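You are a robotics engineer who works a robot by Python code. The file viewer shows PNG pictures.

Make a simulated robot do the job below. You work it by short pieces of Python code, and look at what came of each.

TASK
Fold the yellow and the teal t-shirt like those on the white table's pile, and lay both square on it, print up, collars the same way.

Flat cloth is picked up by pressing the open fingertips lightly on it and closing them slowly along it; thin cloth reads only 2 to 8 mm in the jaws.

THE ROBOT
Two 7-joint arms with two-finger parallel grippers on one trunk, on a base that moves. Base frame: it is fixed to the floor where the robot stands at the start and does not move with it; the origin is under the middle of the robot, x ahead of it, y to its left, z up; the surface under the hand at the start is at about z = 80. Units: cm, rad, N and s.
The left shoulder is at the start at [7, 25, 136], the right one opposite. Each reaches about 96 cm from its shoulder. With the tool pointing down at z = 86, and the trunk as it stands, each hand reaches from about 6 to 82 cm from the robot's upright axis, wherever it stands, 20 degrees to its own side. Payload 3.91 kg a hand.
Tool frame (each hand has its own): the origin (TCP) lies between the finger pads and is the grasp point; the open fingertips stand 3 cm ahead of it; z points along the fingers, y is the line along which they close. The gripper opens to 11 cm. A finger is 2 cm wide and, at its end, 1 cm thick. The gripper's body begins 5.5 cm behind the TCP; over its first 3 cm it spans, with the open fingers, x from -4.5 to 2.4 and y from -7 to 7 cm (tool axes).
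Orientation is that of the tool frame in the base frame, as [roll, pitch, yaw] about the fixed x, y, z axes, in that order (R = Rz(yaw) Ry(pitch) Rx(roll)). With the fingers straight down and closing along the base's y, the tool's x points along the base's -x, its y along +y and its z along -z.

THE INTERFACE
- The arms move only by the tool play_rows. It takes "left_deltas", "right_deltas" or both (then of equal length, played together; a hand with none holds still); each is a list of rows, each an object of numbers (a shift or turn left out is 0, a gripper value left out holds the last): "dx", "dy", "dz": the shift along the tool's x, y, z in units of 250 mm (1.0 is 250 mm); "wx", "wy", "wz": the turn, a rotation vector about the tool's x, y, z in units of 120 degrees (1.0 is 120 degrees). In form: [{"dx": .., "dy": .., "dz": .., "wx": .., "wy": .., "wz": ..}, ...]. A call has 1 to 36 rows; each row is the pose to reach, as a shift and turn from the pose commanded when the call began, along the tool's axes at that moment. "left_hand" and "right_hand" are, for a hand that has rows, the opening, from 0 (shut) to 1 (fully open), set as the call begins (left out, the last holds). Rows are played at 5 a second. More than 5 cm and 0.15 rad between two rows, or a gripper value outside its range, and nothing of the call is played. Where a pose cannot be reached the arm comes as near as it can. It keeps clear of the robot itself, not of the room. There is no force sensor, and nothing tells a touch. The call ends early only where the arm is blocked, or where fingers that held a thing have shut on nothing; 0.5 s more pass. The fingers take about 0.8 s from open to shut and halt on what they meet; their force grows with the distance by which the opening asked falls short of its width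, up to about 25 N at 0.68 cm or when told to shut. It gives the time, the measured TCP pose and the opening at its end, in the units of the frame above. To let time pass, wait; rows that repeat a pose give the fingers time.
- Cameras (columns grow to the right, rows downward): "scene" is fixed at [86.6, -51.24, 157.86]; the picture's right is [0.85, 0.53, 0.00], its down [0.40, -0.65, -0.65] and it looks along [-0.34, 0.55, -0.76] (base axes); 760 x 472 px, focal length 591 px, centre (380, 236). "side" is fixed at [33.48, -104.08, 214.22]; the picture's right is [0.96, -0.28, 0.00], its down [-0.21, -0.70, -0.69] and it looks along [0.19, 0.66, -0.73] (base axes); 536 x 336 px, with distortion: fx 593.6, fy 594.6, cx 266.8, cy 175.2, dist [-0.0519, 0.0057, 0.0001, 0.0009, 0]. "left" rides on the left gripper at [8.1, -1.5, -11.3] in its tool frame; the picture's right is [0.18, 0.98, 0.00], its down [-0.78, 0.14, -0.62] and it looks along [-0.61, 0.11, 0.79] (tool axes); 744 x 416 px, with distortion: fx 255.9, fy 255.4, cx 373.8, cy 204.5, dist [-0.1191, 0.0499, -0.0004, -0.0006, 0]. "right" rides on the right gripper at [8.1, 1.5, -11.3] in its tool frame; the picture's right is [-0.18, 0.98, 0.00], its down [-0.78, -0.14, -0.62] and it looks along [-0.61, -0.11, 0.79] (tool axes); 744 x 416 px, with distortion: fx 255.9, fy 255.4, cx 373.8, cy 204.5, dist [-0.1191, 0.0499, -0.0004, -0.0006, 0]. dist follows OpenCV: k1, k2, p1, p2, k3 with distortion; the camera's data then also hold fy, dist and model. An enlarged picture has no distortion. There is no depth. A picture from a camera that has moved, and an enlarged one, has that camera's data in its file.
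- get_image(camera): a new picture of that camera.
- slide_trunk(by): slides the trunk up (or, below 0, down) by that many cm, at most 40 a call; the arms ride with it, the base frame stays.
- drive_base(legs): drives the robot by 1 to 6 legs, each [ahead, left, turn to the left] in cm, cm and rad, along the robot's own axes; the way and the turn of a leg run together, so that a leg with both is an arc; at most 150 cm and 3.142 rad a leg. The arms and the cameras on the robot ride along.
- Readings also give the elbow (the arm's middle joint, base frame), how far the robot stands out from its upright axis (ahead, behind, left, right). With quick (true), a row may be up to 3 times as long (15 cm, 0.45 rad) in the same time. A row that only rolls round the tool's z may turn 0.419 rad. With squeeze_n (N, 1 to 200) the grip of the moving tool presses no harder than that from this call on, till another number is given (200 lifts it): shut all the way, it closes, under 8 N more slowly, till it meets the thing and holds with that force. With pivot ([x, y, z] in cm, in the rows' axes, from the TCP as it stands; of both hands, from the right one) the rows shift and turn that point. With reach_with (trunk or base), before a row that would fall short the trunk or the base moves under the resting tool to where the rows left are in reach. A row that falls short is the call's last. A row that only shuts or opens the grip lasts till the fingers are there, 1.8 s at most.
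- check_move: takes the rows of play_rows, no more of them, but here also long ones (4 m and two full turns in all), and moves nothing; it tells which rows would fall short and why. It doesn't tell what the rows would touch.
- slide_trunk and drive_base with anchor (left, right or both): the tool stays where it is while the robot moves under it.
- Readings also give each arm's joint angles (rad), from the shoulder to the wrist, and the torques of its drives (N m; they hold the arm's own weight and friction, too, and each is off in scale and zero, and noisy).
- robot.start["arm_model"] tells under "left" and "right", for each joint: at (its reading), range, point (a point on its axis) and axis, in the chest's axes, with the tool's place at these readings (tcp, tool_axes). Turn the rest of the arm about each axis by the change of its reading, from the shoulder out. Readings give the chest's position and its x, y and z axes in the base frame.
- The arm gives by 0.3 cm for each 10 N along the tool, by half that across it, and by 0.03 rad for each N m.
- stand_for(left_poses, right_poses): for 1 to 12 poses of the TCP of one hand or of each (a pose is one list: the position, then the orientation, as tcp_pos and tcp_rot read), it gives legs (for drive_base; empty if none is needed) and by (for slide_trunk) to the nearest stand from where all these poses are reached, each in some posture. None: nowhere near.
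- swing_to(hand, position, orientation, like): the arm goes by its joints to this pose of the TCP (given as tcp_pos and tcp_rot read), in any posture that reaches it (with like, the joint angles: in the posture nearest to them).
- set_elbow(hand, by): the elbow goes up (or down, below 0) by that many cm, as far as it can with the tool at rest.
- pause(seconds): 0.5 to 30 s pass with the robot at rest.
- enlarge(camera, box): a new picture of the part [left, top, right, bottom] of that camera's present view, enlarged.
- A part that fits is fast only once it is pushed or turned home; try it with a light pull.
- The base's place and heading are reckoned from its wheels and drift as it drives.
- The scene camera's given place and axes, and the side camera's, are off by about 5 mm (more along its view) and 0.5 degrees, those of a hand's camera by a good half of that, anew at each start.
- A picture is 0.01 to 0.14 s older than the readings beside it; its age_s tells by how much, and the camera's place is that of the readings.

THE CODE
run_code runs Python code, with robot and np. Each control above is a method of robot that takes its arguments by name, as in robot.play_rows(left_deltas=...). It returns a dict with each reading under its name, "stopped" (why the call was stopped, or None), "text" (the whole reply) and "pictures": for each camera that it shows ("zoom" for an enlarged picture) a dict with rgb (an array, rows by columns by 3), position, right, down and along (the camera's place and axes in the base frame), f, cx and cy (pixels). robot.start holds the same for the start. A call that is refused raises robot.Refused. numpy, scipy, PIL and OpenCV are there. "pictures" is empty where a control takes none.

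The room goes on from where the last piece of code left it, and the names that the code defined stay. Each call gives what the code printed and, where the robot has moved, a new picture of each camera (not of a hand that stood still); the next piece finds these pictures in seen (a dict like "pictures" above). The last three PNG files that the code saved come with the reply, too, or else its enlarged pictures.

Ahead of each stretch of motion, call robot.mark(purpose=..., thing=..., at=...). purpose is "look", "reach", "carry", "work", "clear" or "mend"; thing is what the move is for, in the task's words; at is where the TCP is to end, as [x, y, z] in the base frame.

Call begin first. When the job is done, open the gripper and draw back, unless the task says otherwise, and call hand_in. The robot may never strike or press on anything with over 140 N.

Request:
begin()

```text
The code runs in /workdir/runs/start0.
clock: 0.0
left_tcp_pos: [54.93, 16.87, 111.75]
left_tcp_rot: [3.133, 0.002, -3.137]
left_width: 11.0
left_joint angles: [0.923, 0.56, -0.864, 1.89, 1.107, -2.011, 1.033]
left_joint torques: [31.36, 2.86, 4.49, 4.53, -0.02, 0.0, -0.03]
left_elbow: [35.4, 44.99, 116.19]
right_tcp_pos: [53.85, -36.31, 112.31]
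right_tcp_rot: [3.14, -0.004, -3.14]
right_width: 11.0
right_joint angles: [1.051, 1.086, -1.037, 1.904, 1.37, -1.709, 0.738]
right_joint torques: [18.53, 7.69, 9.42, 1.52, 0.11, -0.02, 0.02]
right_elbow: [24.99, -59.6, 126.89]
trunk travel left (down, up): [-79.5, 14.5]
robot x, y, heading: [-0.26, -0.17, -0.002]
stands out: [60.0, 29.0, 53.0, 68.0]
chest position: [0.5, -0.1, 136.01]
chest axes: [[1.0, -0.0001, -0.0037], [0.0001, 1.0, 0.0008], [0.0037, -0.0008, 1.0]]
at 0 s; pictures: scene, right, left, side
```

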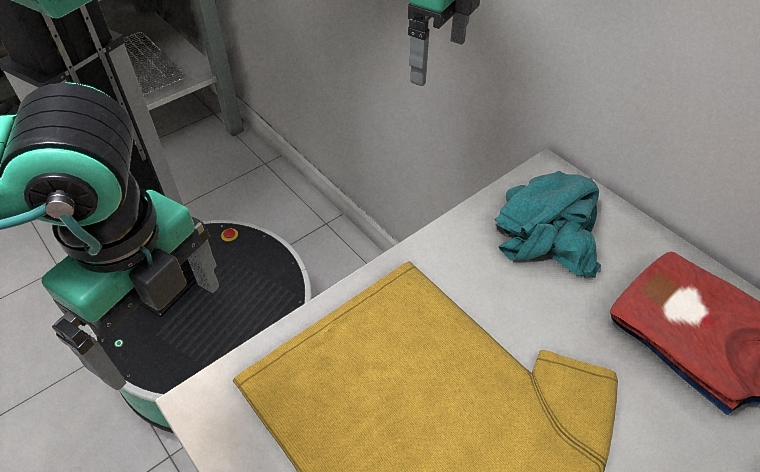

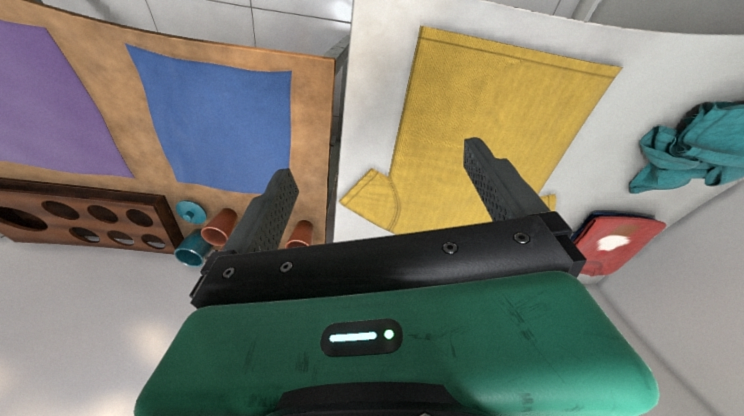

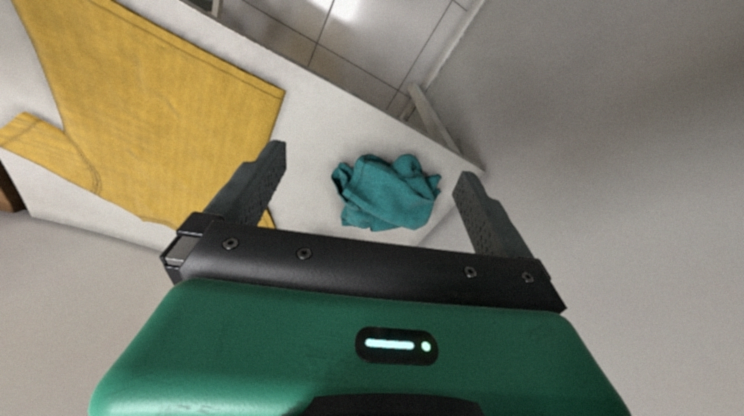

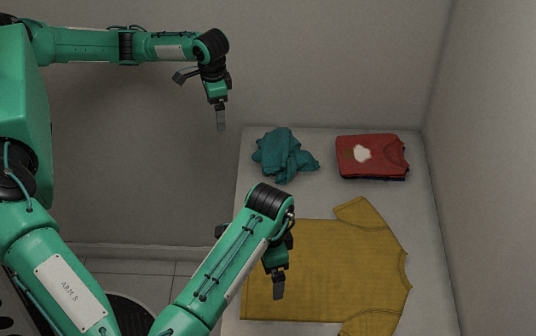

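```python
import numpy as np, cv2
from PIL import Image
print(robot.start.keys())
for k,v in robot.start['pictures'].items():
    print(k,{kk:(vv if kk!='rgb' else vv.shape) for kk,vv in v.items()})
print(robot.start['arm_model'])
z1=robot.enlarge(camera='side',box=[320,115,430,195])
z2=robot.enlarge(camera='side',box=[220,110,470,336])
z3=robot.enlarge(camera='scene',box=[580,220,760,430])
print(z1['text'])
```

```text
dict_keys(['stopped', 'text', 'clock', 'left_tcp_pos', 'left_tcp_rot', 'left_width', 'left_joint angles', 'left_joint torques', 'left_elbow', 'right_tcp_pos', 'right_tcp_rot', 'right_width', 'right_joint angles', 'right_joint torques', 'right_elbow', 'trunk travel left (down, up)', 'robot x, y, heading', 'stands out', 'chest position', 'chest axes', 'pictures', 'arm_model'])
scene {'position': array([ 86.6 , -51.24, 157.86]), 'right': array([0.8505, 0.526 , 0.    ]), 'down': array([ 0.4   , -0.6467, -0.6495]), 'along': array([-0.3416,  0.5524, -0.7604]), 'f': 590.9, 'cx': 380.0, 'cy': 236.0, 'age_s': 0.053, 'rgb': (472, 760, 3)}
right {'position': array([ 45.86, -34.91, 123.64]), 'right': array([ 1.757e-01,  9.845e-01, -6.000e-04]), 'down': array([ 0.7782, -0.1385,  0.6126]), 'along': array([ 0.603 , -0.1082, -0.7904]), 'f': 255.9, 'cx': 373.8, 'cy': 204.5, 'fy': 255.4, 'dist': array([-0.1191,  0.0499, -0.0004, -0.0006,  0.    ]), 'model': 'radial', 'age_s': 0.044, 'rgb': (416, 744, 3)}
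left {'position': array([ 46.85,  15.18, 123.07]), 'right': array([-0.1834,  0.983 ,  0.0073]), 'down': array([0.7734, 0.1397, 0.6183]), 'along': array([ 0.6068,  0.119 , -0.786 ]), 'f': 255.9, 'cx': 373.8, 'cy': 204.5, 'fy': 255.4, 'dist': array([-0.1191,  0.0499, -0.0004, -0.0006,  0.    ]), 'model': 'radial', 'age_s': 0.04, 'rgb': (416, 744, 3)}
side {'position': array([  33.48, -104.08,  214.22]), 'right': array([ 0.9588, -0.284 ,  0.    ]), 'down': array([-0.2065, -0.6972, -0.6865]), 'along': array([ 0.1949,  0.6582, -0.7271]), 'f': 593.6, 'cx': 266.8, 'cy': 175.2, 'fy': 594.6, 'dist': array([-0.0519,  0.0057,  0.0001,  0.0009,  0.    ]), 'model': 'radial', 'age_s': 0.043, 'rgb': (336, 536, 3)}
{'left': {'at': [0.92345, 0.56095, -0.86324, 1.89089, 1.10636, -2.00975, 1.03254], 'range': [[-1.15192, 2.96706], [-0.40143, 2.56563], [-2.56563, 2.56563], [0.03491, 2.51327], [-2.86234, 2.86234], [-2.00713, 2.00713], [-3.00197, 3.00197]], 'point': [[6.5, 17.54, 0.04], [6.5, 25.1, 0.04], [14.63, 31.48, -6.06], [35.02, 45.08, -19.75], [42.25, 36.48, -15.52], [53.92, 16.91, -4.86], [53.97, 16.95, -10.36]], 'axis': [[0.0, -1.0, 0.0008], [0.6001, 0.0006, 0.8], [-0.6774, -0.5316, 0.5085], [-0.1794, -0.551, -0.815], [-0.4641, 0.7779, -0.4238], [-0.8559, -0.517, -0.0117], [-0.0093, -0.0072, 0.9999]], 'slides': [False, False, False, False, False, False, False], 'tcp': [54.1, 17.04, -23.86], 'tool_axes': [[-0.9999, -0.0051, -0.0093], [-0.0052, 1.0, 0.0071], [0.0093, 0.0072, -0.9999]]}, 'right': {'at': [1.05139, 1.0849, -1.03655, 1.90381, 1.37008, -1.7078, 0.73915], 'range': [[-1.15192, 2.96706], [-0.40143, 2.56563], [-2.56563, 2.56563], [0.03491, 2.51327], [-2.86234, 2.86234], [-2.00713, 2.00713], [-3.00197, 3.00197]], 'point': [[6.5, -17.34, 0.07], [6.5, -24.9, 0.08], [11.37, -35.51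, -2.68], [24.57, -59.47, -8.97], [34.58, -52.96, -7.72], [52.95, -36.13, -4.23], [52.97, -36.13, -9.73]], 'axis': [[0.0, -1.0, 0.0008], [-0.4932, -0.0007, -0.8699], [0.4062, -0.8845, -0.2296], [0.0327, -0.2371, 0.9709], [0.7302, 0.669, 0.1387], [0.6753, -0.7376, 0.0026], [0.0033, -0.0004, -1.0]], 'slides': [False, False, False, False, False, False, False], 'tcp': [53.02, -36.13, -23.23], 'tool_axes': [[-1.0, -0.0023, -0.0033], [-0.0023, 1.0, -0.0004], [0.0033, -0.0004, -1.0]]}}
4.13 times; it has an f, cx and cy of its own
at 0 s; pictures: 002_zoom.png, 003_zoom.png, 004_zoom.png
```

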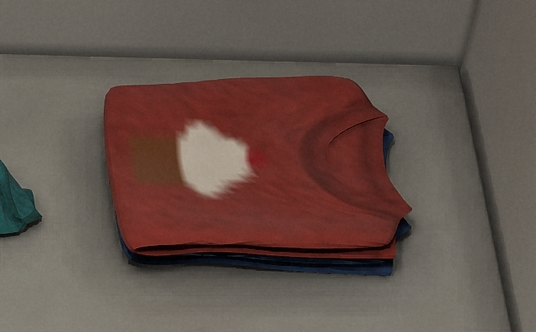

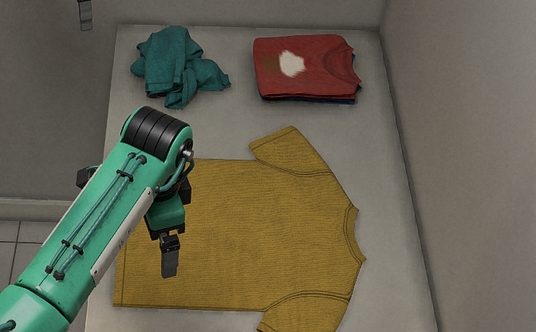

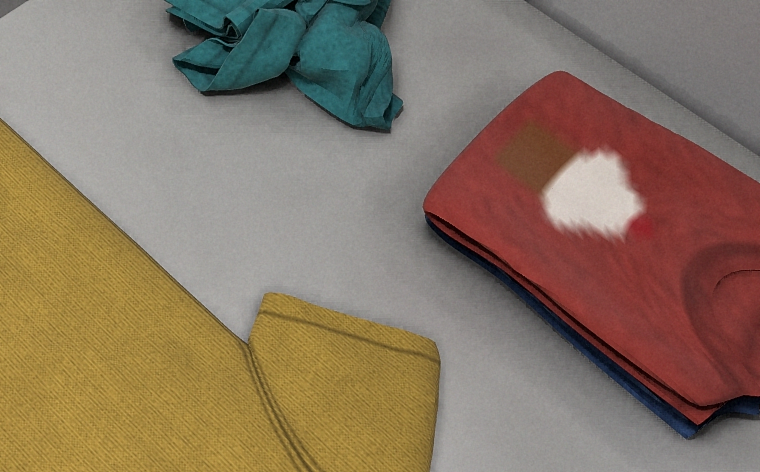

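```python
from scipy.spatial.transform import Rotation as Rot
from PIL import ImageDraw
def proj(c,P):
    P=np.asarray(P,float); d=P-c['position']
    x=d@c['right']; y=d@c['down']; z=d@c['along']
    z=np.where(z<1e-3,np.nan,z)
    x=x/z;y=y/z
    if 'dist' in c and c['dist'] is not None:
        k1,k2,p1,p2,k3=c['dist']; r2=x*x+y*y
        s=1+k1*r2+k2*r2*r2+k3*r2**3
        x,y=x*s+2*p1*x*y+p2*(r2+2*x*x), y*s+p1*(r2+2*y*y)+2*p2*x*y
    return np.stack([c['cx']+c['f']*x,c['cy']+c.get('fy',c['f'])*y],-1)
def ray(c,uv):
    K=np.array([[c['f'],0,c['cx']],[0,c.get('fy',c['f']),c['cy']],[0,0,1]])
    D=np.array(c['dist'],float) if 'dist' in c and c['dist'] is not None else np.zeros(5)
    p=cv2.undistortPointsIter(np.array(uv,float).reshape(-1,1,2),K,D,None,None,(cv2.TERM_CRITERIA_COUNT|cv2.TERM_CRITERIA_EPS,100,1e-9)).reshape(-1,2)
    d=p[:,:1]*c['right']+p[:,1:]*c['down']+c['along']
    return d/np.linalg.norm(d,axis=1,keepdims=True)
def bp(c,uv,z=80.):
    d=ray(c,uv); t=(z-c['position'][2])/d[:,2]
    return c['position']+d*t[:,None]
def tri(cs,uvs):
    A=np.zeros((3,3));b=np.zeros(3)
    for c,uv in zip(cs,uvs):
        d=ray(c,uv)[0];M=np.eye(3)-np.outer(d,d);A+=M;b+=M@c['position']
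    P=np.linalg.solve(A,b)
    return P,[float(np.linalg.norm(proj(c,P)-uv)) for c,uv in zip(cs,uvs)]
def ortho(c,xr=(30,130),yr=(-70,60),z=80.,s=7,grid=10,name=None):
    # picture: up = +x, left = +y
    xs=np.arange(xr[1],xr[0],-1/s);ys=np.arange(yr[1],yr[0],-1/s)
    X,Y=np.meshgrid(xs,ys,indexing='ij')
    uv=np.nan_to_num(proj(c,np.stack([X,Y,np.full_like(X,z)],-1)),nan=-99).astype(np.float32)
    im=cv2.remap(c['rgb'],uv[...,0],uv[...,1],cv2.INTER_CUBIC)
    I=Image.fromarray(im)
    if grid:
        d=ImageDraw.Draw(I,'RGBA')
        for x in np.arange(np.ceil(xr[0]/grid)*grid,xr[1],grid):
            v=(xr[1]-x)*s;d.line([(0,v),(I.width,v)],fill=(255,255,255,70));d.text((2,v),'%g'%x,fill=(255,255,0,255))
        for y in np.arange(np.ceil(yr[0]/grid)*grid,yr[1],grid):
            u=(yr[1]-y)*s;d.line([(u,0),(u,I.height)],fill=(255,255,255,70));d.text((u+2,2),'%g'%y,fill=(255,255,0,255))
    if name:I.save(name)
    return I
S0=robot.start['pictures']
ortho(S0['scene'],name='o1.png');ortho(S0['side'],name='o2.png');ortho(S0['right'],name='o3.png')
```

```text
at 0 s; pictures: o1.png, o2.png, o3.png
```

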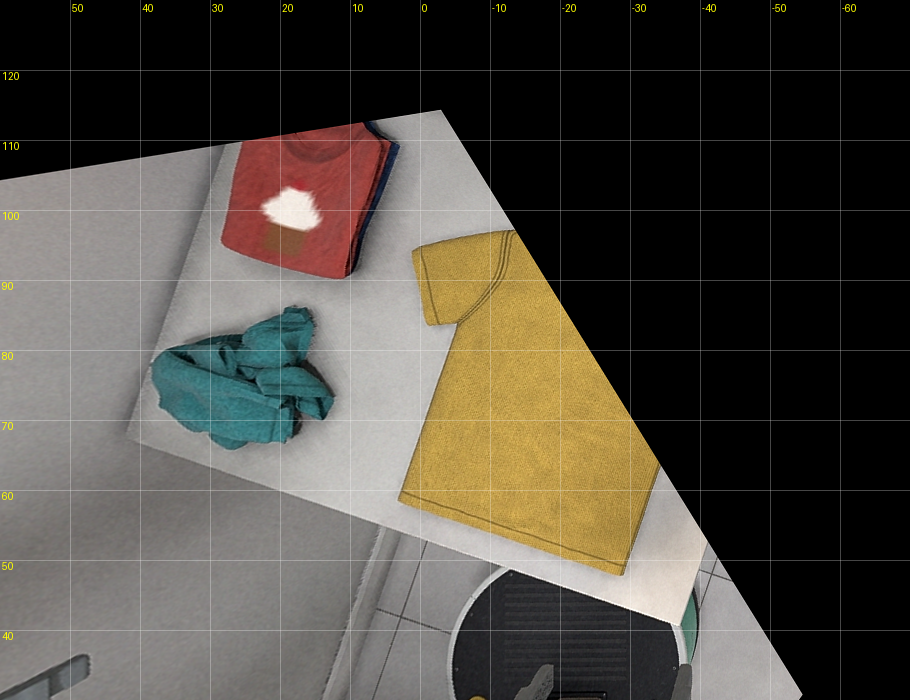

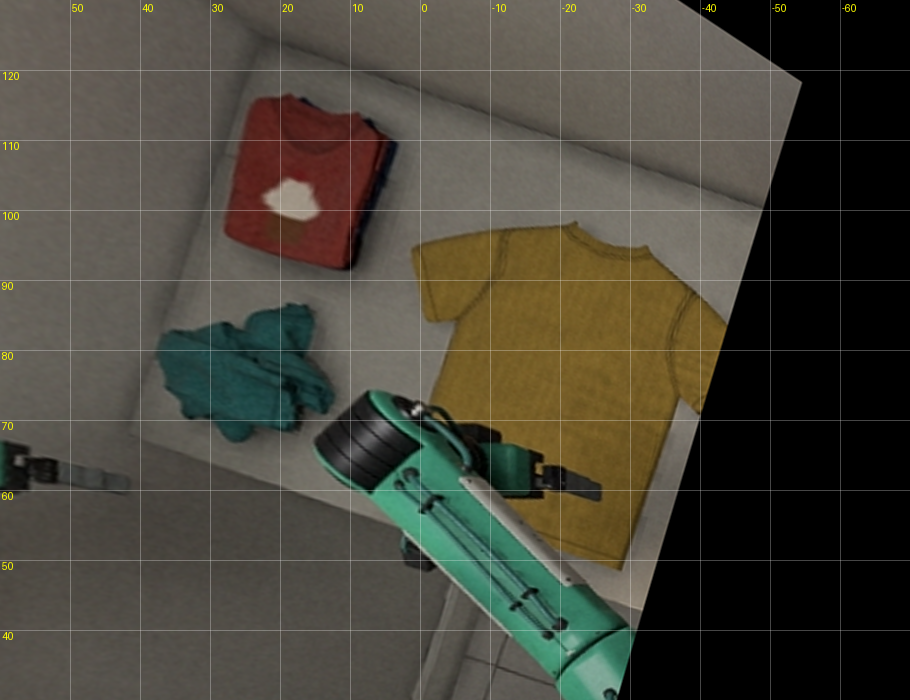

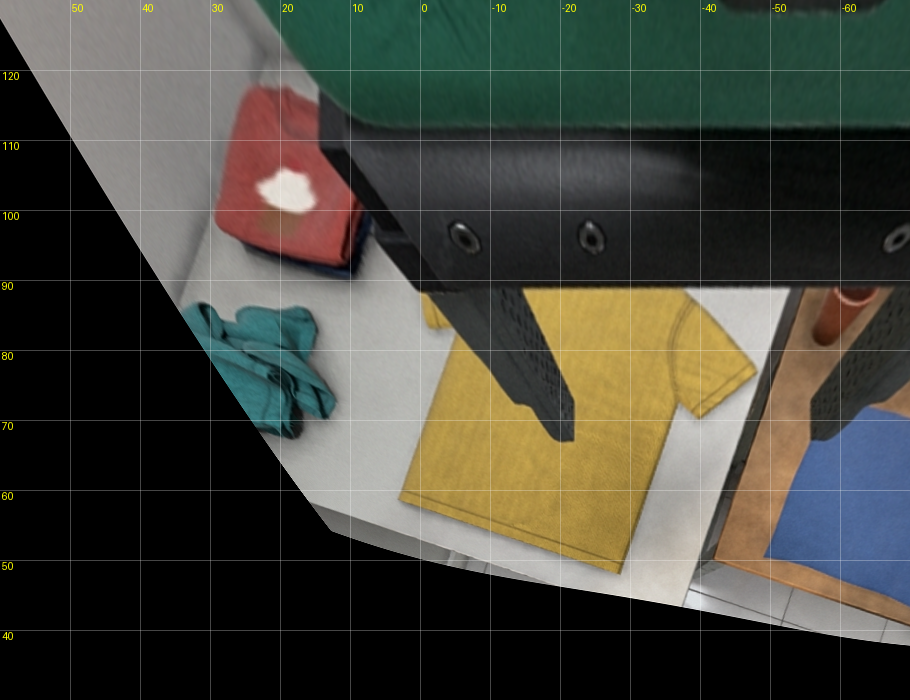

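```python
import os
print(os.cpu_count())
sc,sd,rc,lc=S0['scene'],S0['side'],S0['right'],S0['left']
c1=bp(sc,[[157,400],[546,149]]);print(c1, np.degrees(np.arctan2(*(c1[1]-c1[0])[:2])))
print('tri hem L',tri([sc,rc,lc],[[410,261],[622,67],[285,91]]))
print('tri hem R',tri([sc,rc,sd],[[233,380],[421,26],[240,319]]))
print('tri corner',tri([sc,lc,sd],[[546,149],[485,172],[243,126]]))
TH=np.radians(-18.7)
U=np.array([np.cos(TH),np.sin(TH),0]);V=np.array([-np.sin(TH),np.cos(TH),0]);Z=np.array([0,0,1.])
def T2B(p): p=np.asarray(p,float); return p[...,0:1]*U+p[...,1:2]*V+p[...,2:3]*Z
def B2T(p): p=np.asarray(p,float); return np.stack([p@U,p@V,p[...,2]],-1)
print(B2T(c1))
print('skirting',B2T(bp(sc,[[250,125],[385,250]],z=0)), B2T(bp(sd,[[100,258],[200,258]],z=0)))
def tmap(c,ur=(45,115),vr=(-28,68),z=80.,s=10,grid=5,name=None,gain=1.0):
    us=np.arange(ur[1],ur[0],-1/s);vs=np.arange(vr[1],vr[0],-1/s)
    X,Y=np.meshgrid(us,vs,indexing='ij')
    uv=np.nan_to_num(proj(c,T2B(np.stack([X,Y,np.full_like(X,z)],-1))),nan=-99).astype(np.float32)
    im=cv2.remap(c['rgb'],uv[...,0],uv[...,1],cv2.INTER_CUBIC)
    im=np.clip(im.astype(float)*gain,0,255).astype(np.uint8)
    I=Image.fromarray(im)
    if grid:
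        d=ImageDraw.Draw(I,'RGBA')
        for x in np.arange(np.ceil(ur[0]/grid)*grid,ur[1],grid):
            v=(ur[1]-x)*s;d.line([(0,v),(I.width,v)],fill=(255,255,255,70 if x%10==0 else 30));d.text((2,v),'%g'%x,fill=(255,255,0,255))
        for y in np.arange(np.ceil(vr[0]/grid)*grid,vr[1],grid):
            u=(vr[1]-y)*s;d.line([(u,0),(u,I.height)],fill=(255,255,255,70 if y%10==0 else 30));d.text((u+2,2),'%g'%y,fill=(255,255,0,255))
    if name:I.save(name)
    return I
tmap(sc,name='o1.png');tmap(sd,name='o2.png',gain=1.5);tmap(rc,name='o3.png')
```

```text
2
[[ 40.94719276 -36.80420577  80.        ]
 [ 67.67711185  41.9175627   80.        ]] 18.75488117885303
tri hem L (array([59.00826129,  3.19282179, 80.16144827]), [1.0176316035029391, 2.3785290547540354, 3.3296526945483595])
tri hem R (array([ 48.30722537, -28.79061079,  80.44211947]), [1.745345335374585, 3.197188955065466, 1.4958608464308651])
tri corner (array([67.94198678, 41.67171161, 80.18996804]), [1.1168694137091344, 1.214896606604299, 1.0623578413961292])
[[ 50.5855083  -21.73312005  80.        ]
 [ 50.66514077  61.40290743  80.        ]]
skirting [[-87.23116477  62.09077772   0.        ]
 [  0.50083082  62.40710378   0.        ]] [[-1.42736633e+01  6.13440696e+01  2.84217094e-14]
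 [ 2.98841045e+01  6.32051607e+01  0.00000000e+00]]
at 0 s; pictures: o1.png, o2.png, o3.png
```

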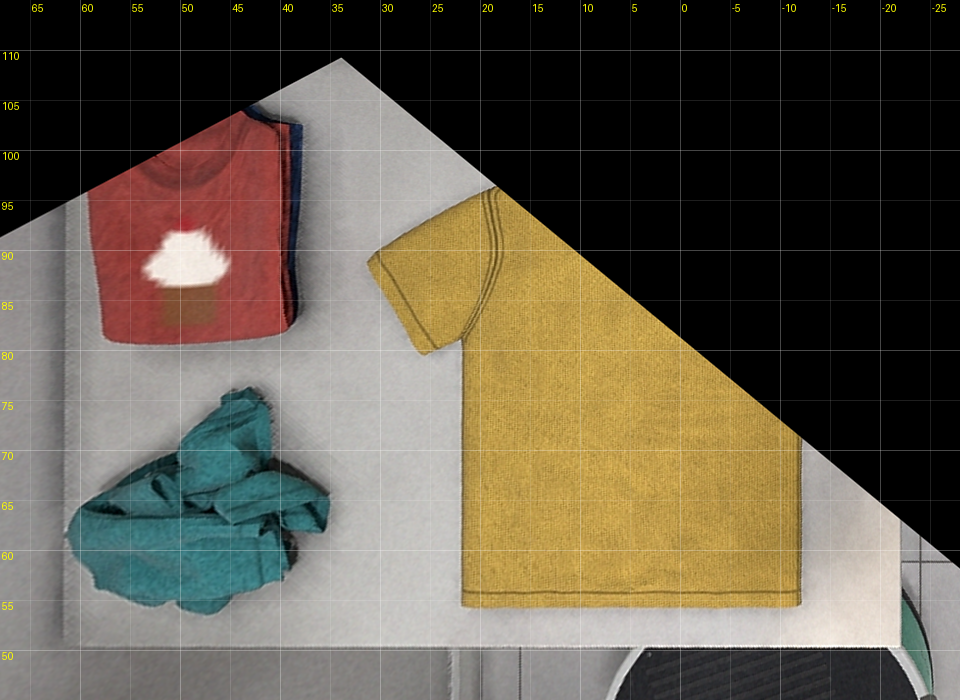

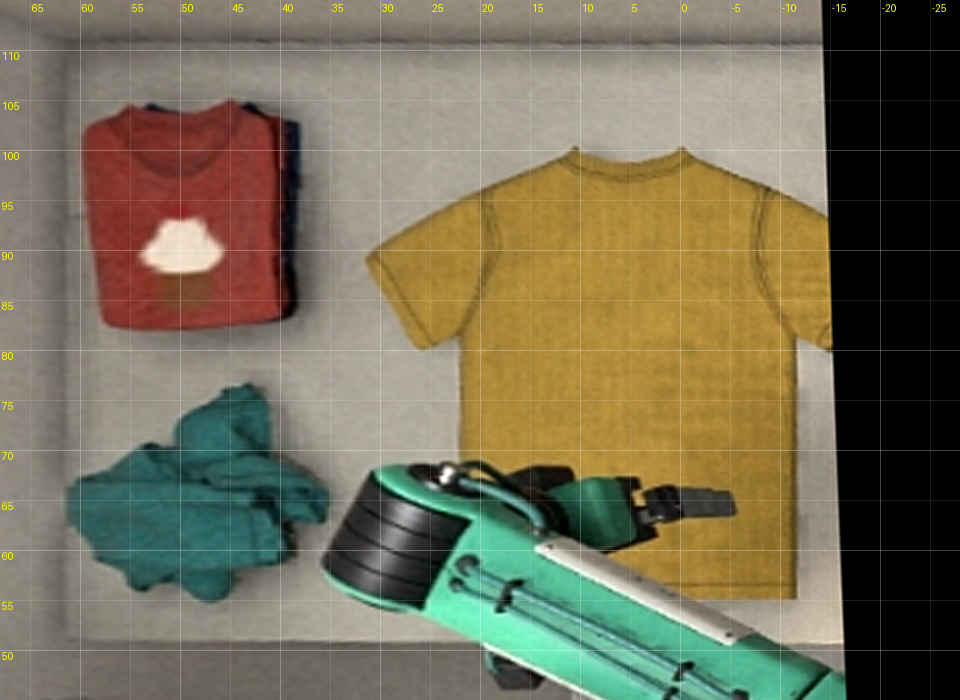

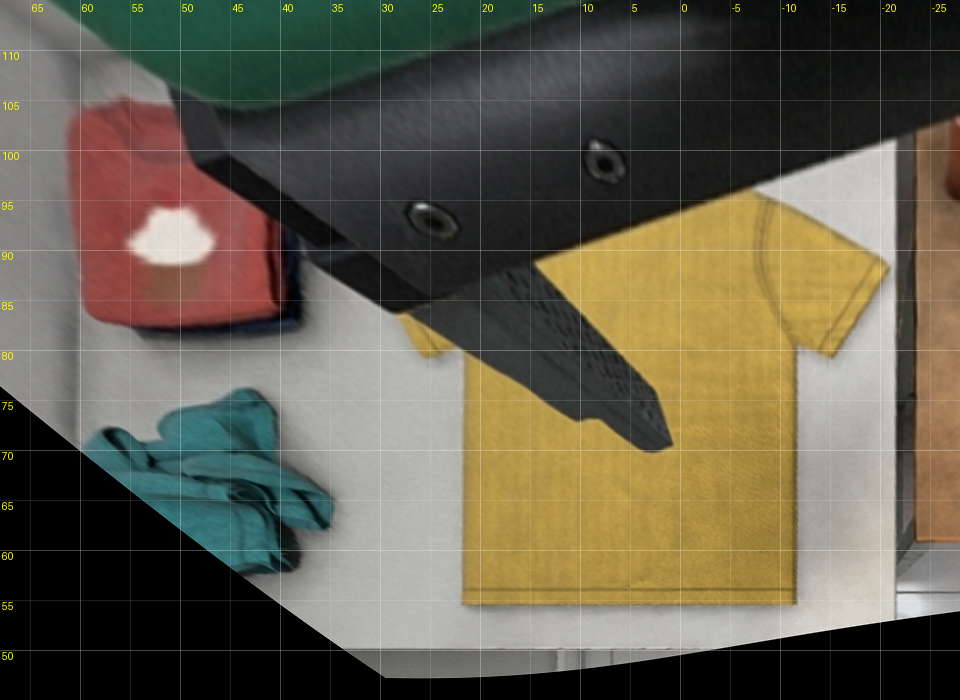

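```python
def cen(c,box):
    im=c['rgb'][box[1]:box[3],box[0]:box[2]].astype(float)
    r,g,b=im[...,0],im[...,1],im[...,2]
    m=(g>0.75*r)&(g>0.8*np.percentile(g,98))
    ys,xs=np.nonzero(m);return [xs.mean()+box[0],ys.mean()+box[1]]
a=cen(sc,[660,283,712,330]);b=cen(sd,[350,142,373,166]);c=cen(rc,[594,232,634,254])
P,e=tri([sc,sd,rc],[a,b,c]);print(a,b,c,B2T(P),e)
P,e=tri([sc,rc],[a,c]);print(B2T(P),e)
zp=robot.enlarge(camera='side',box=[325,122,420,190])['pictures']['zoom']
tmap(zp,ur=(72,112),vr=(30,66),z=P[2],s=22,name='o1.png',gain=1.5)
zt=robot.enlarge(camera='scene',box=[465,160,645,285])['pictures']['zoom']
Image.fromarray(zt['rgb']).save('o2.png')
zt=robot.enlarge(camera='left',box=[315,140,465,240])['pictures']['zoom']
Image.fromarray(zt['rgb']).save('o3.png')
```

```text
[np.float64(684.7336683417085), np.float64(306.28844221105527)] [np.float64(360.9076086956522), np.float64(152.9836956521739)] [np.float64(611.6928327645052), np.float64(241.96587030716722)] [89.40915658 47.32111544 82.25880727] [1.5594453163305337, 1.1012149676345284, 0.5757900850797101]
[89.21944656 47.22328893 82.26928928] [0.11457676879711284, 0.10198848661229294]
at 0 s; pictures: o1.png, o2.png, o3.png
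```

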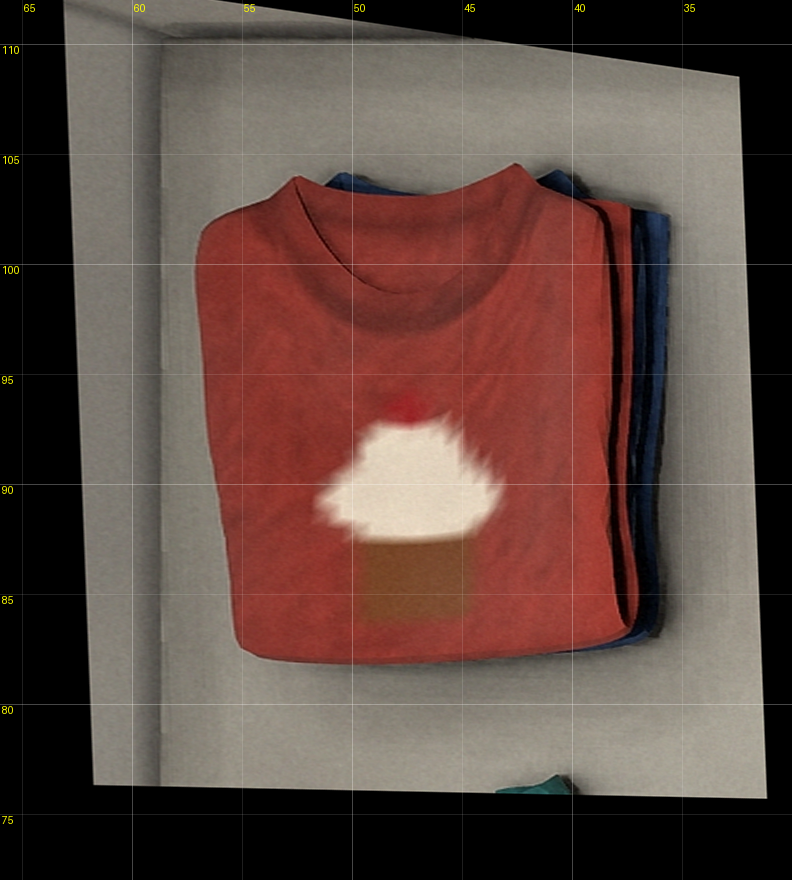

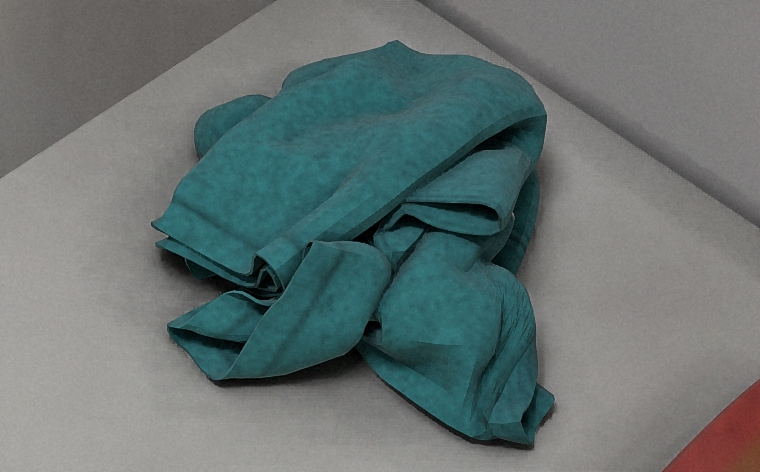

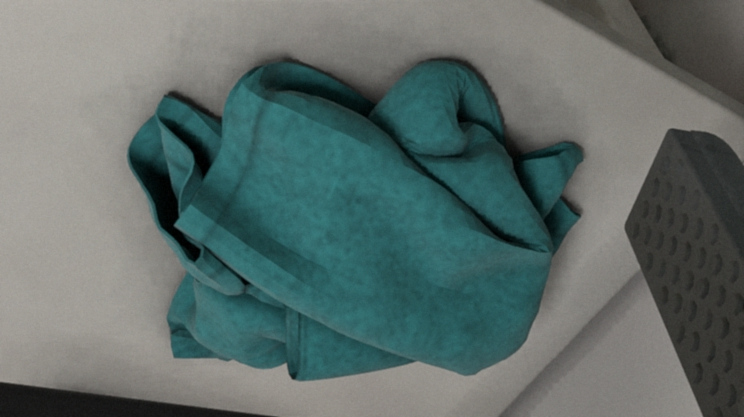

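```python
a=robot.enlarge(camera='scene',box=[0,0,380,440])['pictures']['zoom'];Image.fromarray(a['rgb']).save('o1.png')
a=robot.enlarge(camera='left',box=[170,0,520,200])['pictures']['zoom'];Image.fromarray(a['rgb']).save('o2.png')
a=robot.enlarge(camera='right',box=[150,0,500,200])['pictures']['zoom'];Image.fromarray(a['rgb']).save('o3.png')
for z in (20,25,30,35):
    p=bp(sc,[[225,221],[280,237],[310,285],[130,388],[160,400]],z=z);print(z,np.round(p[:,:2],1).tolist(),np.round(np.hypot(p[:,0],p[:,1]),1))
import inspect
print([m for m in dir(robot) if not m.startswith('_')])
```

```text
20 [[-19.9, 28.6], [-1.2, 32.5], [17.3, 22.7], [-2.4, -26.9], [6.4, -25.3]] [34.9 32.5 28.5 27.  26.1]
25 [[-16.1, 25.7], [2.0, 29.4], [19.8, 20.0], [0.9, -27.8], [9.3, -26.2]] [30.3 29.5 28.2 27.8 27.8]
30 [[-12.2, 22.8], [5.2, 26.4], [22.3, 17.3], [4.1, -28.7], [12.2, -27.2]] [25.9 26.9 28.3 29.  29.8]
35 [[-8.3, 19.9], [8.4, 23.3], [24.9, 14.6], [7.3, -29.6], [15.1, -28.1]] [21.6 24.8 28.8 30.5 31.9]
['Refused', 'start']
at 0 s; pictures: o1.png, o2.png, o3.png
```

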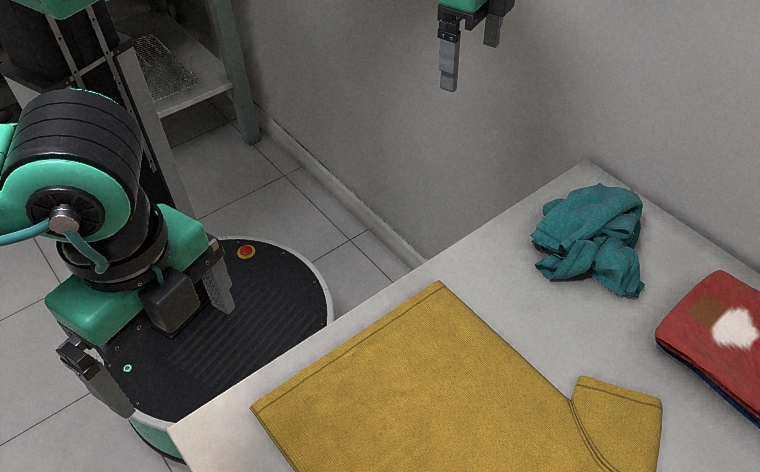

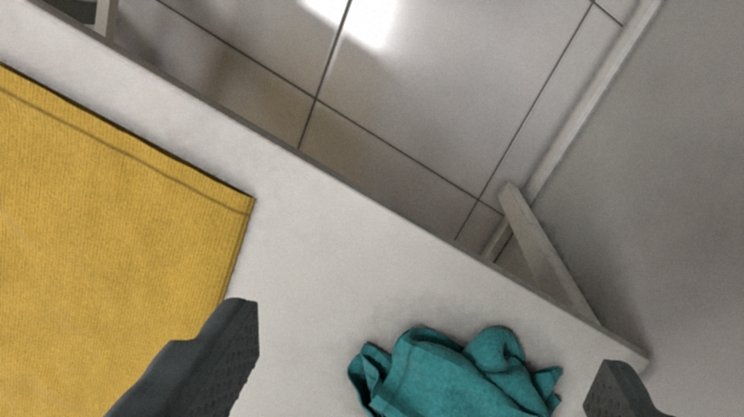

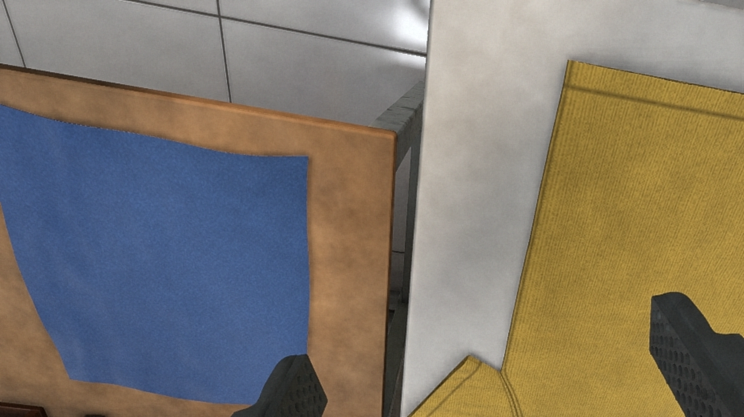

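```python
AM=robot.start['arm_model']
from scipy.optimize import least_squares
def rv(a,t):
    K=np.array([[0,-a[2],a[1]],[a[2],0,-a[0]],[-a[1],a[0],0]]);return np.eye(3)+np.sin(t)*K+(1-np.cos(t))*K@K
ARM={h:dict(at=np.array(m['at']),rg=np.array(m['range']),pt=np.array(m['point']),ax=np.array(m['axis'])/np.linalg.norm(m['axis'],axis=1,keepdims=True),tcp=np.array(m['tcp']),R=Rot.from_matrix(np.array(m['tool_axes']).T).as_matrix()) for h,m in AM.items()}
def fk(h,q):
    m=ARM[h];R=np.eye(3);t=np.zeros(3);pts=[];axs=[]
    for i in range(7):
        pts.append(R@m['pt'][i]+t);axs.append(R@m['ax'][i])
        Ri=rv(m['ax'][i],q[i]-m['at'][i]);ti=m['pt'][i]-Ri@m['pt'][i]
        t=R@ti+t;R=R@Ri
    return R@m['tcp']+t,R@m['R'],np.array(pts),np.array(axs)
def ik(h,p,R,q0,n=60):
    q=np.array(q0,float);m=ARM[h]
    for it in range(n):
        pp,RR,pts,axs=fk(h,q)
        e=np.r_[(p-pp)/30,Rot.from_matrix(R@RR.T).as_rotvec()]
        if np.abs(e).max()<2e-4:break
        J=np.vstack([np.cross(axs,pp-pts).T/30,axs.T])
        w=np.ones(7)
        for k in range(3):
            Jw=J*w
            dq=w*(Jw.T@np.linalg.solve(Jw@Jw.T+1e-4*np.eye(6),e))
            bad=((q+dq>m['rg'][:,1])&(q>=m['rg'][:,1]-1e-6))|((q+dq<m['rg'][:,0])&(q<=m['rg'][:,0]+1e-6))
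            if not bad.any():break
            w[bad]=0
        s=min(1,0.3/max(1e-9,np.abs(dq).max()));q=np.clip(q+s*dq,m['rg'][:,0],m['rg'][:,1])
    return q,np.abs(e).max()
RTB=np.stack([U,V,Z],1) # table->base
def Rz(a):return rv(Z,np.radians(a))
def ori(yaw,lean=0,ldir=0):
    # table frame. yaw 0: closes along v, camera toward -u (robot). lean: wrist leans by that toward azimuth ldir
    R=Rz(yaw)@np.diag([-1.,1,-1])
    d=np.array([np.cos(np.radians(ldir)),np.sin(np.radians(ldir)),0])
    return rv(np.cross(Z,d),np.radians(lean))@R
def simarm(h,poses,stand,q0,verbose=True):
    bu,bv,hd,cz=stand;C=np.array([bu,bv,cz]);Rc=Rz(hd);q=q0;out=[]
    for p,R in poses:
        q,e=ik(h,Rc.T@(np.array(p)-C),Rc.T@R,q)
        pts=fk(h,q)[2]@Rc.T+C;out.append((q,e,pts))
        if verbose:print(h,np.round(p,1),'err %.3f'%e,'q',np.round(q,2),'elb',np.round(pts[3]),'wr',np.round(pts[5]))
    return out
qL=np.array(robot.start['left_joint angles']);qR=np.array(robot.start['right_joint angles'])
for st in [(22,-3,18.7,136),(24,0,0,136),(24,-2,0,130)]:
    print(st)
    simarm('left',[((56,20.5,83),ori(0)),((56,14,89),ori(0,20,-90)),((56,8,84),ori(0,35,-90)),((56,-10.5,83),ori(0)),((56,2,84),ori(0,35,90))],st,qL)
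    simarm('right',[((87,28.5,83),ori(0)),((87,14,95),ori(0,20,-90)),((87,0,84),ori(0,35,-90)),((87,-18.5,83),ori(0)),((87,10,84),ori(0,35,90))],st,qR)
    simarm('right',[((56,20.5,83),ori(0)),((56,14,89),ori(0,20,-90)),((56,8,84),ori(0,35,-90)),((56,-10.5,83),ori(0)),((56,2,84),ori(0,35,90))],st,qR)
    simarm('left',[((87,28.5,83),ori(0)),((87,14,95),ori(0,20,-90)),((87,0,84),ori(0,35,-90)),((87,-18.5,83),ori(0)),((87,10,84),ori(0,35,90))],st,qL)
```

```text
(22, -3, 18.7, 136)
left [56.  20.5 83. ] err 0.000 q [ 0.48  0.55 -1.21  1.85  0.65 -1.52  0.82] elb [ 30.  47. 105.] wr [ 56.  21. 102.]
left [56 14 89] err 0.000 q [ 0.58  0.31 -1.36  1.88  0.46 -1.99  1.03] elb [ 38.  39. 104.] wr [ 56.   8. 107.]
left [56  8 84] err 0.000 q [ 0.76  0.06 -1.74  1.57  0.6  -2.    1.31] elb [ 46.  32. 107.] wr [ 56.  -3. 100.]
left [ 56.  -10.5  83. ] err 0.000 q [ 0.62 -0.1  -1.6   1.48  0.63 -1.56  1.27] elb [ 44.  24. 104.] wr [ 56. -10. 102.]
left [56  2 84] err 0.000 q [ 0.56  0.41 -1.4   1.76  1.02 -0.99  0.85] elb [ 35.  43. 105.] wr [ 56.  13. 100.]
right [87.  28.5 83. ] err 0.130 q [ 1.01 -0.26 -1.32  0.38  0.97 -1.23  1.  ] elb [ 63.  -3. 116.] wr [ 83.  25. 102.]
right [87 14 95] err 0.000 q [ 0.94  0.34 -1.14  1.27  1.11 -1.25  1.11] elb [ 70. -25. 114.] wr [ 87.   7. 113.]
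right [87  0 84] err 0.000 q [ 0.66  0.6  -1.03  1.28  1.38 -0.88  0.66] elb [ 63. -38. 110.] wr [ 87. -11. 100.]
right [ 87.  -18.5  83. ] err 0.000 q [ 0.76  0.82 -1.23  1.4   1.08 -1.22  0.9 ] elb [ 64. -44. 116.] wr [ 87. -19. 102.]
right [87 10 84] err 0.183 q [ 1.04 -0.31 -1.47  0.1   0.83 -1.56  0.89] elb [ 62.  -1. 117.] wr [ 87.  21. 100.]
right [56.  20.5 83. ] err 0.000 q [ 0.69  0.05 -1.47  1.47  0.69 -1.52  1.73] elb [ 60. -16. 105.] wr [ 56.  20. 102.]
right [56 14 89] err 0.000 q [ 0.63  0.37 -1.4   1.91  0.62 -1.3   1.76] elb [ 62. -29. 106.] wr [ 56.   7. 107.]
right [56  8 84] err 0.000 q [ 0.47  0.6  -1.4   1.94  0.51 -0.84  1.68] elb [ 58. -39. 106.] wr [ 56.  -3. 100.]
right [ 56.  -10.5  83. ] err 0.000 q [ 0.53  0.82 -1.5   2.1   0.61 -1.36  1.69] elb [ 59. -46. 111.] wr [ 56. -11. 102.]
right [56  2 84] err 0.000 q [ 0.73  0.23 -1.62  1.62  0.89 -2.01  1.84] elb [ 63. -23. 107.] wr [ 56.  13. 100.]
left [87.  28.5 83. ] err 0.000 q [ 0.97  0.02 -1.1   0.54  0.89 -1.27  0.16] elb [ 52.  33. 114.] wr [ 87.  29. 102.]
left [87 14 95] err 0.000 q [ 1.07 -0.15 -1.29  0.8   0.68 -1.66  0.59] elb [ 56.  26. 118.] wr [ 87.   8. 113.]
left [87  0 84] err 0.440 q [ 0.92 -0.4  -1.51  0.37  0.54 -1.64  0.78] elb [ 53.  16. 114.] wr [82. -0. 98.]
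left [ 87.  -18.5  83. ] err 0.762 q [ 0.99 -0.4  -1.72  0.38  1.15 -1.31  0.96] elb [ 54.  16. 116.] wr [83. -0. 99.]
left [87 10 84] err 0.000 q [ 0.98 -0.12 -1.28  0.41  1.67 -1.12 -0.05] elb [ 54.  27. 115.] wr [ 87.  21. 100.]
(24, 0, 0, 136)
left [56.  20.5 83. ] err 0.000 q [ 0.26  0.81 -1.11  2.07  0.58 -1.45  1.11] elb [ 39.  53. 108.] wr [ 56.  21. 102.]
left [56 14 89] err 0.000 q [ 0.5   0.53 -1.34  2.08  0.54 -2.    1.37] elb [ 48.  44. 105.] wr [ 56.   8. 107.]
left [56  8 84] err 0.000 q [ 0.76  0.26 -1.75  1.75  0.76 -2.01  1.65] elb [ 57.  33. 107.] wr [ 56.  -3. 100.]
left [ 56.  -10.5  83. ] err 0.000 q [ 0.68  0.08 -1.61  1.64  0.68 -1.53  1.6 ] elb [ 56.  26. 105.] wr [ 56. -10. 102.]
left [56  2 84] err 0.000 q [ 0.58  0.66 -1.54  1.96  0.76 -0.77  1.32] elb [ 49.  48. 109.] wr [ 56.  13. 100.]
right [87.  28.5 83. ] err 0.484 q [ 1.05 -0.4  -1.7   0.31  1.23 -1.14  1.06] elb [ 62.  -7. 118.] wr [ 86.  15. 102.]
right [87 14 95] err 0.000 q [ 1.16  0.   -1.53  1.02  1.39 -1.1   0.98] elb [ 67. -23. 120.] wr [ 87.   7. 113.]
right [87  0 84] err 0.000 q [ 0.92  0.29 -1.41  1.05  1.6  -0.85  0.5 ] elb [ 62. -34. 113.] wr [ 87. -11. 100.]
right [ 87.  -18.5  83. ] err 0.000 q [ 1.09  0.46 -1.7   1.18  1.28 -1.1   0.81] elb [ 63. -41. 119.] wr [ 87. -19. 102.]
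right [87 10 84] err 0.197 q [ 0.97 -0.4  -1.36  0.31  0.54 -1.62  0.93] elb [ 61.  -7. 116.] wr [ 86.  15. 101.]
right [56.  20.5 83. ] err 0.000 q [ 0.66 -0.16 -1.59  1.37  0.67 -1.53  1.57] elb [ 55. -16. 105.] wr [ 56.  20. 102.]
right [56 14 89] err 0.000 q [ 0.64  0.16 -1.5   1.82  0.66 -1.33  1.57] elb [ 55. -29. 104.] wr [ 56.   7. 107.]
right [56  8 84] err 0.000 q [ 0.54  0.41 -1.49  1.85  0.67 -0.89  1.39] elb [ 50. -39. 104.] wr [ 56.  -3. 100.]
right [ 56.  -10.5  83. ] err 0.000 q [ 0.65  0.62 -1.58  2.    0.65 -1.42  1.47] elb [ 51. -46. 109.] wr [ 56. -11. 102.]
right [56  2 84] err 0.000 q [ 0.79  0.01 -1.78  1.53  0.85 -2.    1.69] elb [ 59. -23. 108.] wr [ 56.  13. 100.]
left [87.  28.5 83. ] err 0.000 q [ 0.72  0.54 -0.97  1.19  0.89 -1.38  0.49] elb [ 55.  44. 110.] wr [ 87.  29. 102.]
left [87 14 95] err 0.000 q [ 0.92  0.29 -1.14  1.31  0.69 -1.86  0.84] elb [ 62.  35. 113.] wr [ 87.   8. 113.]
left [87  0 84] err 0.000 q [ 0.94 -0.31 -1.34  0.4   0.51 -1.63  0.83] elb [ 61.  11. 115.] wr [ 87. -11. 100.]
left [ 87.  -18.5  83. ] err 0.127 q [ 0.99 -0.4  -1.36  0.32  0.95 -1.18  0.84] elb [ 61.   8. 117.] wr [ 87. -15. 103.]
left [87 10 84] err 0.000 q [ 0.75  0.42 -1.09  1.12  1.46 -1.04  0.37] elb [ 57.  40. 110.] wr [ 87.  21. 100.]
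(24, -2, 0, 130)
left [56.  20.5 83. ] err 0.000 q [ 0.28  0.9  -1.04  2.22  0.67 -1.53  1.12] elb [ 39.  53. 105.] wr [ 56.  21. 102.]
left [56 14 89] err 0.000 q [ 0.74  0.61 -1.47  2.22  0.79 -2.    1.54] elb [ 54.  44. 105.] wr [ 56.   8. 107.]
left [56  8 84] err 0.000 q [ 0.97  0.29 -1.87  1.92  1.   -1.98  1.81] elb [ 62.  33. 108.] wr [ 56.  -3. 100.]
left [ 56.  -10.5  83. ] err 0.000 q [ 0.88  0.13 -1.71  1.81  0.85 -1.54  1.75] elb [ 61.  26. 104.] wr [ 56. -10. 102.]
left [56  2 84] err 0.000 q [ 0.78  0.74 -1.67  2.13  0.79 -0.77  1.47] elb [ 52.  49. 108.] wr [ 56.  13. 100.]
right [87.  28.5 83. ] err 0.507 q [ 1.14 -0.4  -1.67  0.35  1.26 -1.22  1.12] elb [ 63.  -9. 115.] wr [ 89.  14. 102.]
right [87 14 95] err 0.000 q [ 1.23 -0.02 -1.5   1.07  1.41 -1.17  1.04] elb [ 68. -24. 117.] wr [ 87.   7. 113.]
right [87  0 84] err 0.000 q [ 0.98  0.31 -1.41  1.18  1.55 -0.9   0.66] elb [ 63. -37. 109.] wr [ 87. -11. 100.]
right [ 87.  -18.5  83. ] err 0.000 q [ 1.17  0.49 -1.67  1.3   1.29 -1.21  0.89] elb [ 64. -44. 116.] wr [ 87. -19. 102.]
right [87 10 84] err 0.182 q [ 1.03 -0.4  -1.34  0.41  0.58 -1.75  0.95] elb [ 62.  -9. 112.] wr [ 87.  16. 101.]
right [56.  20.5 83. ] err 0.000 q [ 0.74 -0.21 -1.58  1.43  0.75 -1.62  1.63] elb [ 57. -17. 102.] wr [ 56.  20. 102.]
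right [56 14 89] err 0.000 q [ 0.72  0.1  -1.47  1.88  0.73 -1.44  1.64] elb [ 57. -29. 100.] wr [ 56.   7. 107.]
right [56  8 84] err 0.000 q [ 0.59  0.38 -1.46  1.95  0.69 -1.03  1.48] elb [ 52. -40.  99.] wr [ 56.  -3. 100.]
right [ 56.  -10.5  83. ] err 0.000 q [ 0.73  0.59 -1.56  2.12  0.74 -1.54  1.54] elb [ 54. -47. 104.] wr [ 56. -11. 102.]
right [56  2 84] err 0.000 q [ 0.97 -0.06 -1.85  1.61  1.1  -1.99  1.83] elb [ 63. -23. 107.] wr [ 56.  13. 100.]
left [87.  28.5 83. ] err 0.000 q [ 0.75  0.62 -0.93  1.32  0.93 -1.48  0.51] elb [ 54.  45. 106.] wr [ 87.  29. 102.]
left [87 14 95] err 0.000 q [ 0.98  0.35 -1.1   1.42  0.75 -1.96  0.84] elb [ 63.  35. 109.] wr [ 87.   8. 113.]
left [87  0 84] err 0.000 q [ 0.97 -0.12 -1.33  0.79  0.56 -1.85  0.89] elb [ 63.  16. 108.] wr [ 87. -11. 100.]
left [ 87.  -18.5  83. ] err 0.000 q [ 0.97 -0.37 -1.09  0.51  0.71 -1.39  0.82] elb [ 61.   7. 110.] wr [ 87. -18. 102.]
left [87 10 84] err 0.000 q [ 0.63  0.4  -0.74  1.28  1.24 -1.3   0.42] elb [ 54.  38. 101.] wr [ 87.  21. 100.]
at 0 s; pictures: none, as the robot has not moved
```

```python
from scipy.interpolate import PchipInterpolator, CubicSpline
from scipy.spatial.transform import RotationSpline, Slerp
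CMD={};LAST={'r':robot.start}
def meas(r,h):
    return B2T(np.array(r[h+'_tcp_pos'])),RTB.T@Rot.from_euler('xyz',r[h+'_tcp_rot']).as_matrix()
def sync(r,hs=('left','right')):
    for h in hs:CMD[h]=meas(r,h)
def stand(r=None):
    r=r or LAST['r'];c=B2T(np.array(r['chest position']));return (c[0],c[1],np.degrees(r['robot x, y, heading'][2]-TH),c[2])
def rep(r):
    LAST['r']=r
    print('t',r['clock'],'stopped',r['stopped'],'stand',np.round(stand(r),1))
    for h in('left','right'):
        p,R=meas(r,h)
        print(' ',h,np.round(p,2),'d',np.round(p-CMD[h][0],2),'rot err %.3f'%np.linalg.norm(Rot.from_matrix(R@CMD[h][1].T).as_rotvec()),'w',r[h+'_width'],'elb',np.round(B2T(np.array(r[h+'_elbow']))),'q',np.round(r[h+'_joint angles'],2),'tq',np.round(r[h+'_joint torques'],1))
def plan(L=None,R=None,v=18.,w=0.5,smooth=True,n=None,ease=True):
    # way points (p,R) in the table frame; equal counts are passed together
    W={h:[CMD[h]]+[(np.array(p,float),Rm) for p,Rm in x] for h,x in(('left',L),('right',R)) if x}
    seg={h:np.array([max(np.linalg.norm(b[0]-a[0])/v,np.linalg.norm(Rot.from_matrix(b[1]@a[1].T).as_rotvec())/w,1e-3) for a,b in zip(x[:-1],x[1:])]) for h,x in W.items()}
    if len(seg)==2 and len(seg['left'])==len(seg['right']):
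        m=np.maximum(seg['left'],seg['right']);seg={h:m for h in seg}
    T=max(s.sum() for s in seg.values())
    N=n or max(1,int(np.ceil(T/0.2))+(2 if ease and T>0.4 else 0))
    while True:
        if ease and N>=4:
            k=min(3,N//2);sp=np.ones(N);r_=(np.arange(k)+0.7)/(k+0.7);sp[:k]=r_;sp[-k:]=r_[::-1]
        else: sp=np.ones(N)
        s=np.cumsum(sp)/sp.sum();out={};ok=True
        for h,x in W.items():
            t=np.r_[0,np.cumsum(seg[h])];t/=t[-1];s=np.clip(s,0,1)
            P=np.array([a[0] for a in x])
            Ps=PchipInterpolator(t,P)(s) if smooth and len(x)>2 else np.stack([np.interp(s,t,P[:,i]) for i in range(3)],1)
            Rs=Slerp(t,Rot.from_matrix(np.array([a[1] for a in x])))(s).as_matrix()
            out[h]=list(zip(Ps,Rs));pp=[CMD[h]]+out[h]
            for a,b in zip(pp[:-1],pp[1:]):
                if np.linalg.norm(b[0]-a[0])>4.9 or np.linalg.norm(Rot.from_matrix(b[1]@a[1].T).as_rotvec())>0.147:ok=False
        if ok:return out
        N+=1
def torows(h,poses):
    p0,R0=CMD[h];rows=[]
    for p,R in poses:
        d=R0.T@(p-p0)/25;w=Rot.from_matrix(R0.T@R).as_rotvec()/np.radians(120)
        rows.append(dict(zip(('dx','dy','dz','wx','wy','wz'),map(float,np.r_[d,w]))))
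    return rows
def play(pl,lw=None,rw=None,quiet=False,**kw):
    N=len(next(iter(pl.values())))
    for i in range(0,N,36):
        a={h+'_deltas':torows(h,x[i:i+36]) for h,x in pl.items()}
        if i==0:
            if lw is not None:a['left_hand']=lw/11
            if rw is not None:a['right_hand']=rw/11
        r=robot.play_rows(**a,**kw)
        for h,x in pl.items():CMD[h]=x[i:i+36][-1]
        LAST['r']=r
        if r['stopped'] or max(np.linalg.norm(meas(r,h)[0]-CMD[h][0]) for h in pl)>1.5:
            print('!!',r['text']);rep(r);sync(r,list(pl));raise RuntimeError('short')
    if not quiet:rep(r)
    return r
def chk(pl,step=4):
    r=LAST['r'];st=stand(r)
    for h,x in pl.items():
        o=simarm(h,x,st,np.array(r[h+'_joint angles']),False)
        print(h,len(x),'rows; max err %.3f'%max(a[1] for a in o),'max elbow v %.0f'%max(a[2][3][1] for a in o),'min elbow z %.0f'%min(a[2][3][2] for a in o),'end q',np.round(o[-1][0],2),'elb',np.round(o[-1][2][3]))
    N=len(next(iter(pl.values())));idx=sorted(set(np.linspace(0,N-1,min(N,36)).round().astype(int)))
    print(robot.check_move(**{h+'_deltas':torows(h,[x[i] for i in idx]) for h,x in pl.items()})['text'])
def mark(purpose,thing,p):robot.mark(purpose=purpose,thing=thing,at=[float(a) for a in T2B(np.array(p,float))])
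def legto(u,v,hd):
    x,y,h=LAST['r']['robot x, y, heading'];d=T2B(np.array([u,v,0.]))[:2]-[x,y]
    th=np.radians(hd)+TH-h;d=rv(Z,-h-th/2)[:2,:2]@d/np.sinc(th/2/np.pi)
    return [float(d[0]),float(d[1]),float(th)]
print(B2T(bp(lc,[[411,86]],0)))
leg=legto(24,0,3);print(leg)
mark('reach','yellow t-shirt',(78,20,112))
r=robot.drive_base(legs=[leg]);sync(r);rep(r);print(r['text'])
```

```text
[[54.99743643 58.63690947  0.        ]]
[23.883172188132423, -4.303252444447547, -0.27201669256310973]
t 2.5 stopped None stand [2.45e+01 1.00e-01 3.20e+00 1.36e+02]
  left [ 77.88  20.22 111.68] d [0. 0. 0.] rot err 0.000 w 11.0 elb [ 57.  47. 116.] q [ 0.92  0.56 -0.86  1.89  1.11 -2.01  1.03] tq [32.   3.   5.4  4.   0.  -0.2  0.1]
  right [ 79.84 -32.93 112.22] d [0. 0. 0.] rot err 0.000 w 11.0 elb [ 52. -58. 127.] q [ 1.05  1.08 -1.04  1.9   1.37 -1.71  0.74] tq [18.7  8.   9.6  1.8  0.2 -0.   0. ]
clock: 2.5
left_tcp_pos: [80.25, -5.82, 111.68]
left_tcp_rot: [3.131, 0.0, 2.878]
left_width: 11.0
left_joint angles: [0.923, 0.56, -0.864, 1.888, 1.107, -2.011, 1.031]
left_joint torques: [32.02, 3.02, 5.35, 3.99, 0.0, -0.21, 0.09]
left_elbow: [68.8, 26.51, 116.21]
right_tcp_pos: [65.07, -56.79, 112.22]
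right_tcp_rot: [3.14, -0.007, 2.877]
right_width: 11.0
right_joint angles: [1.051, 1.084, -1.037, 1.902, 1.372, -1.709, 0.738]
right_joint torques: [18.72, 8.04, 9.63, 1.8, 0.19, -0.02, 0.04]
right_elbow: [31.11, -71.51, 126.91]
trunk travel left (down, up): [-79.5, 14.5]
robot x, y, heading: [22.7, -7.33, -0.271]
stands out: [61.0, 29.0, 53.0, 68.0]
chest position: [23.27, -7.78, 136.0]
chest axes: [[0.9642, -0.2652, -0.0045], [0.2652, 0.9642, 0.0011], [0.004, -0.0022, 1.0]]
at 2 s; pictures: scene, right, left, side
```

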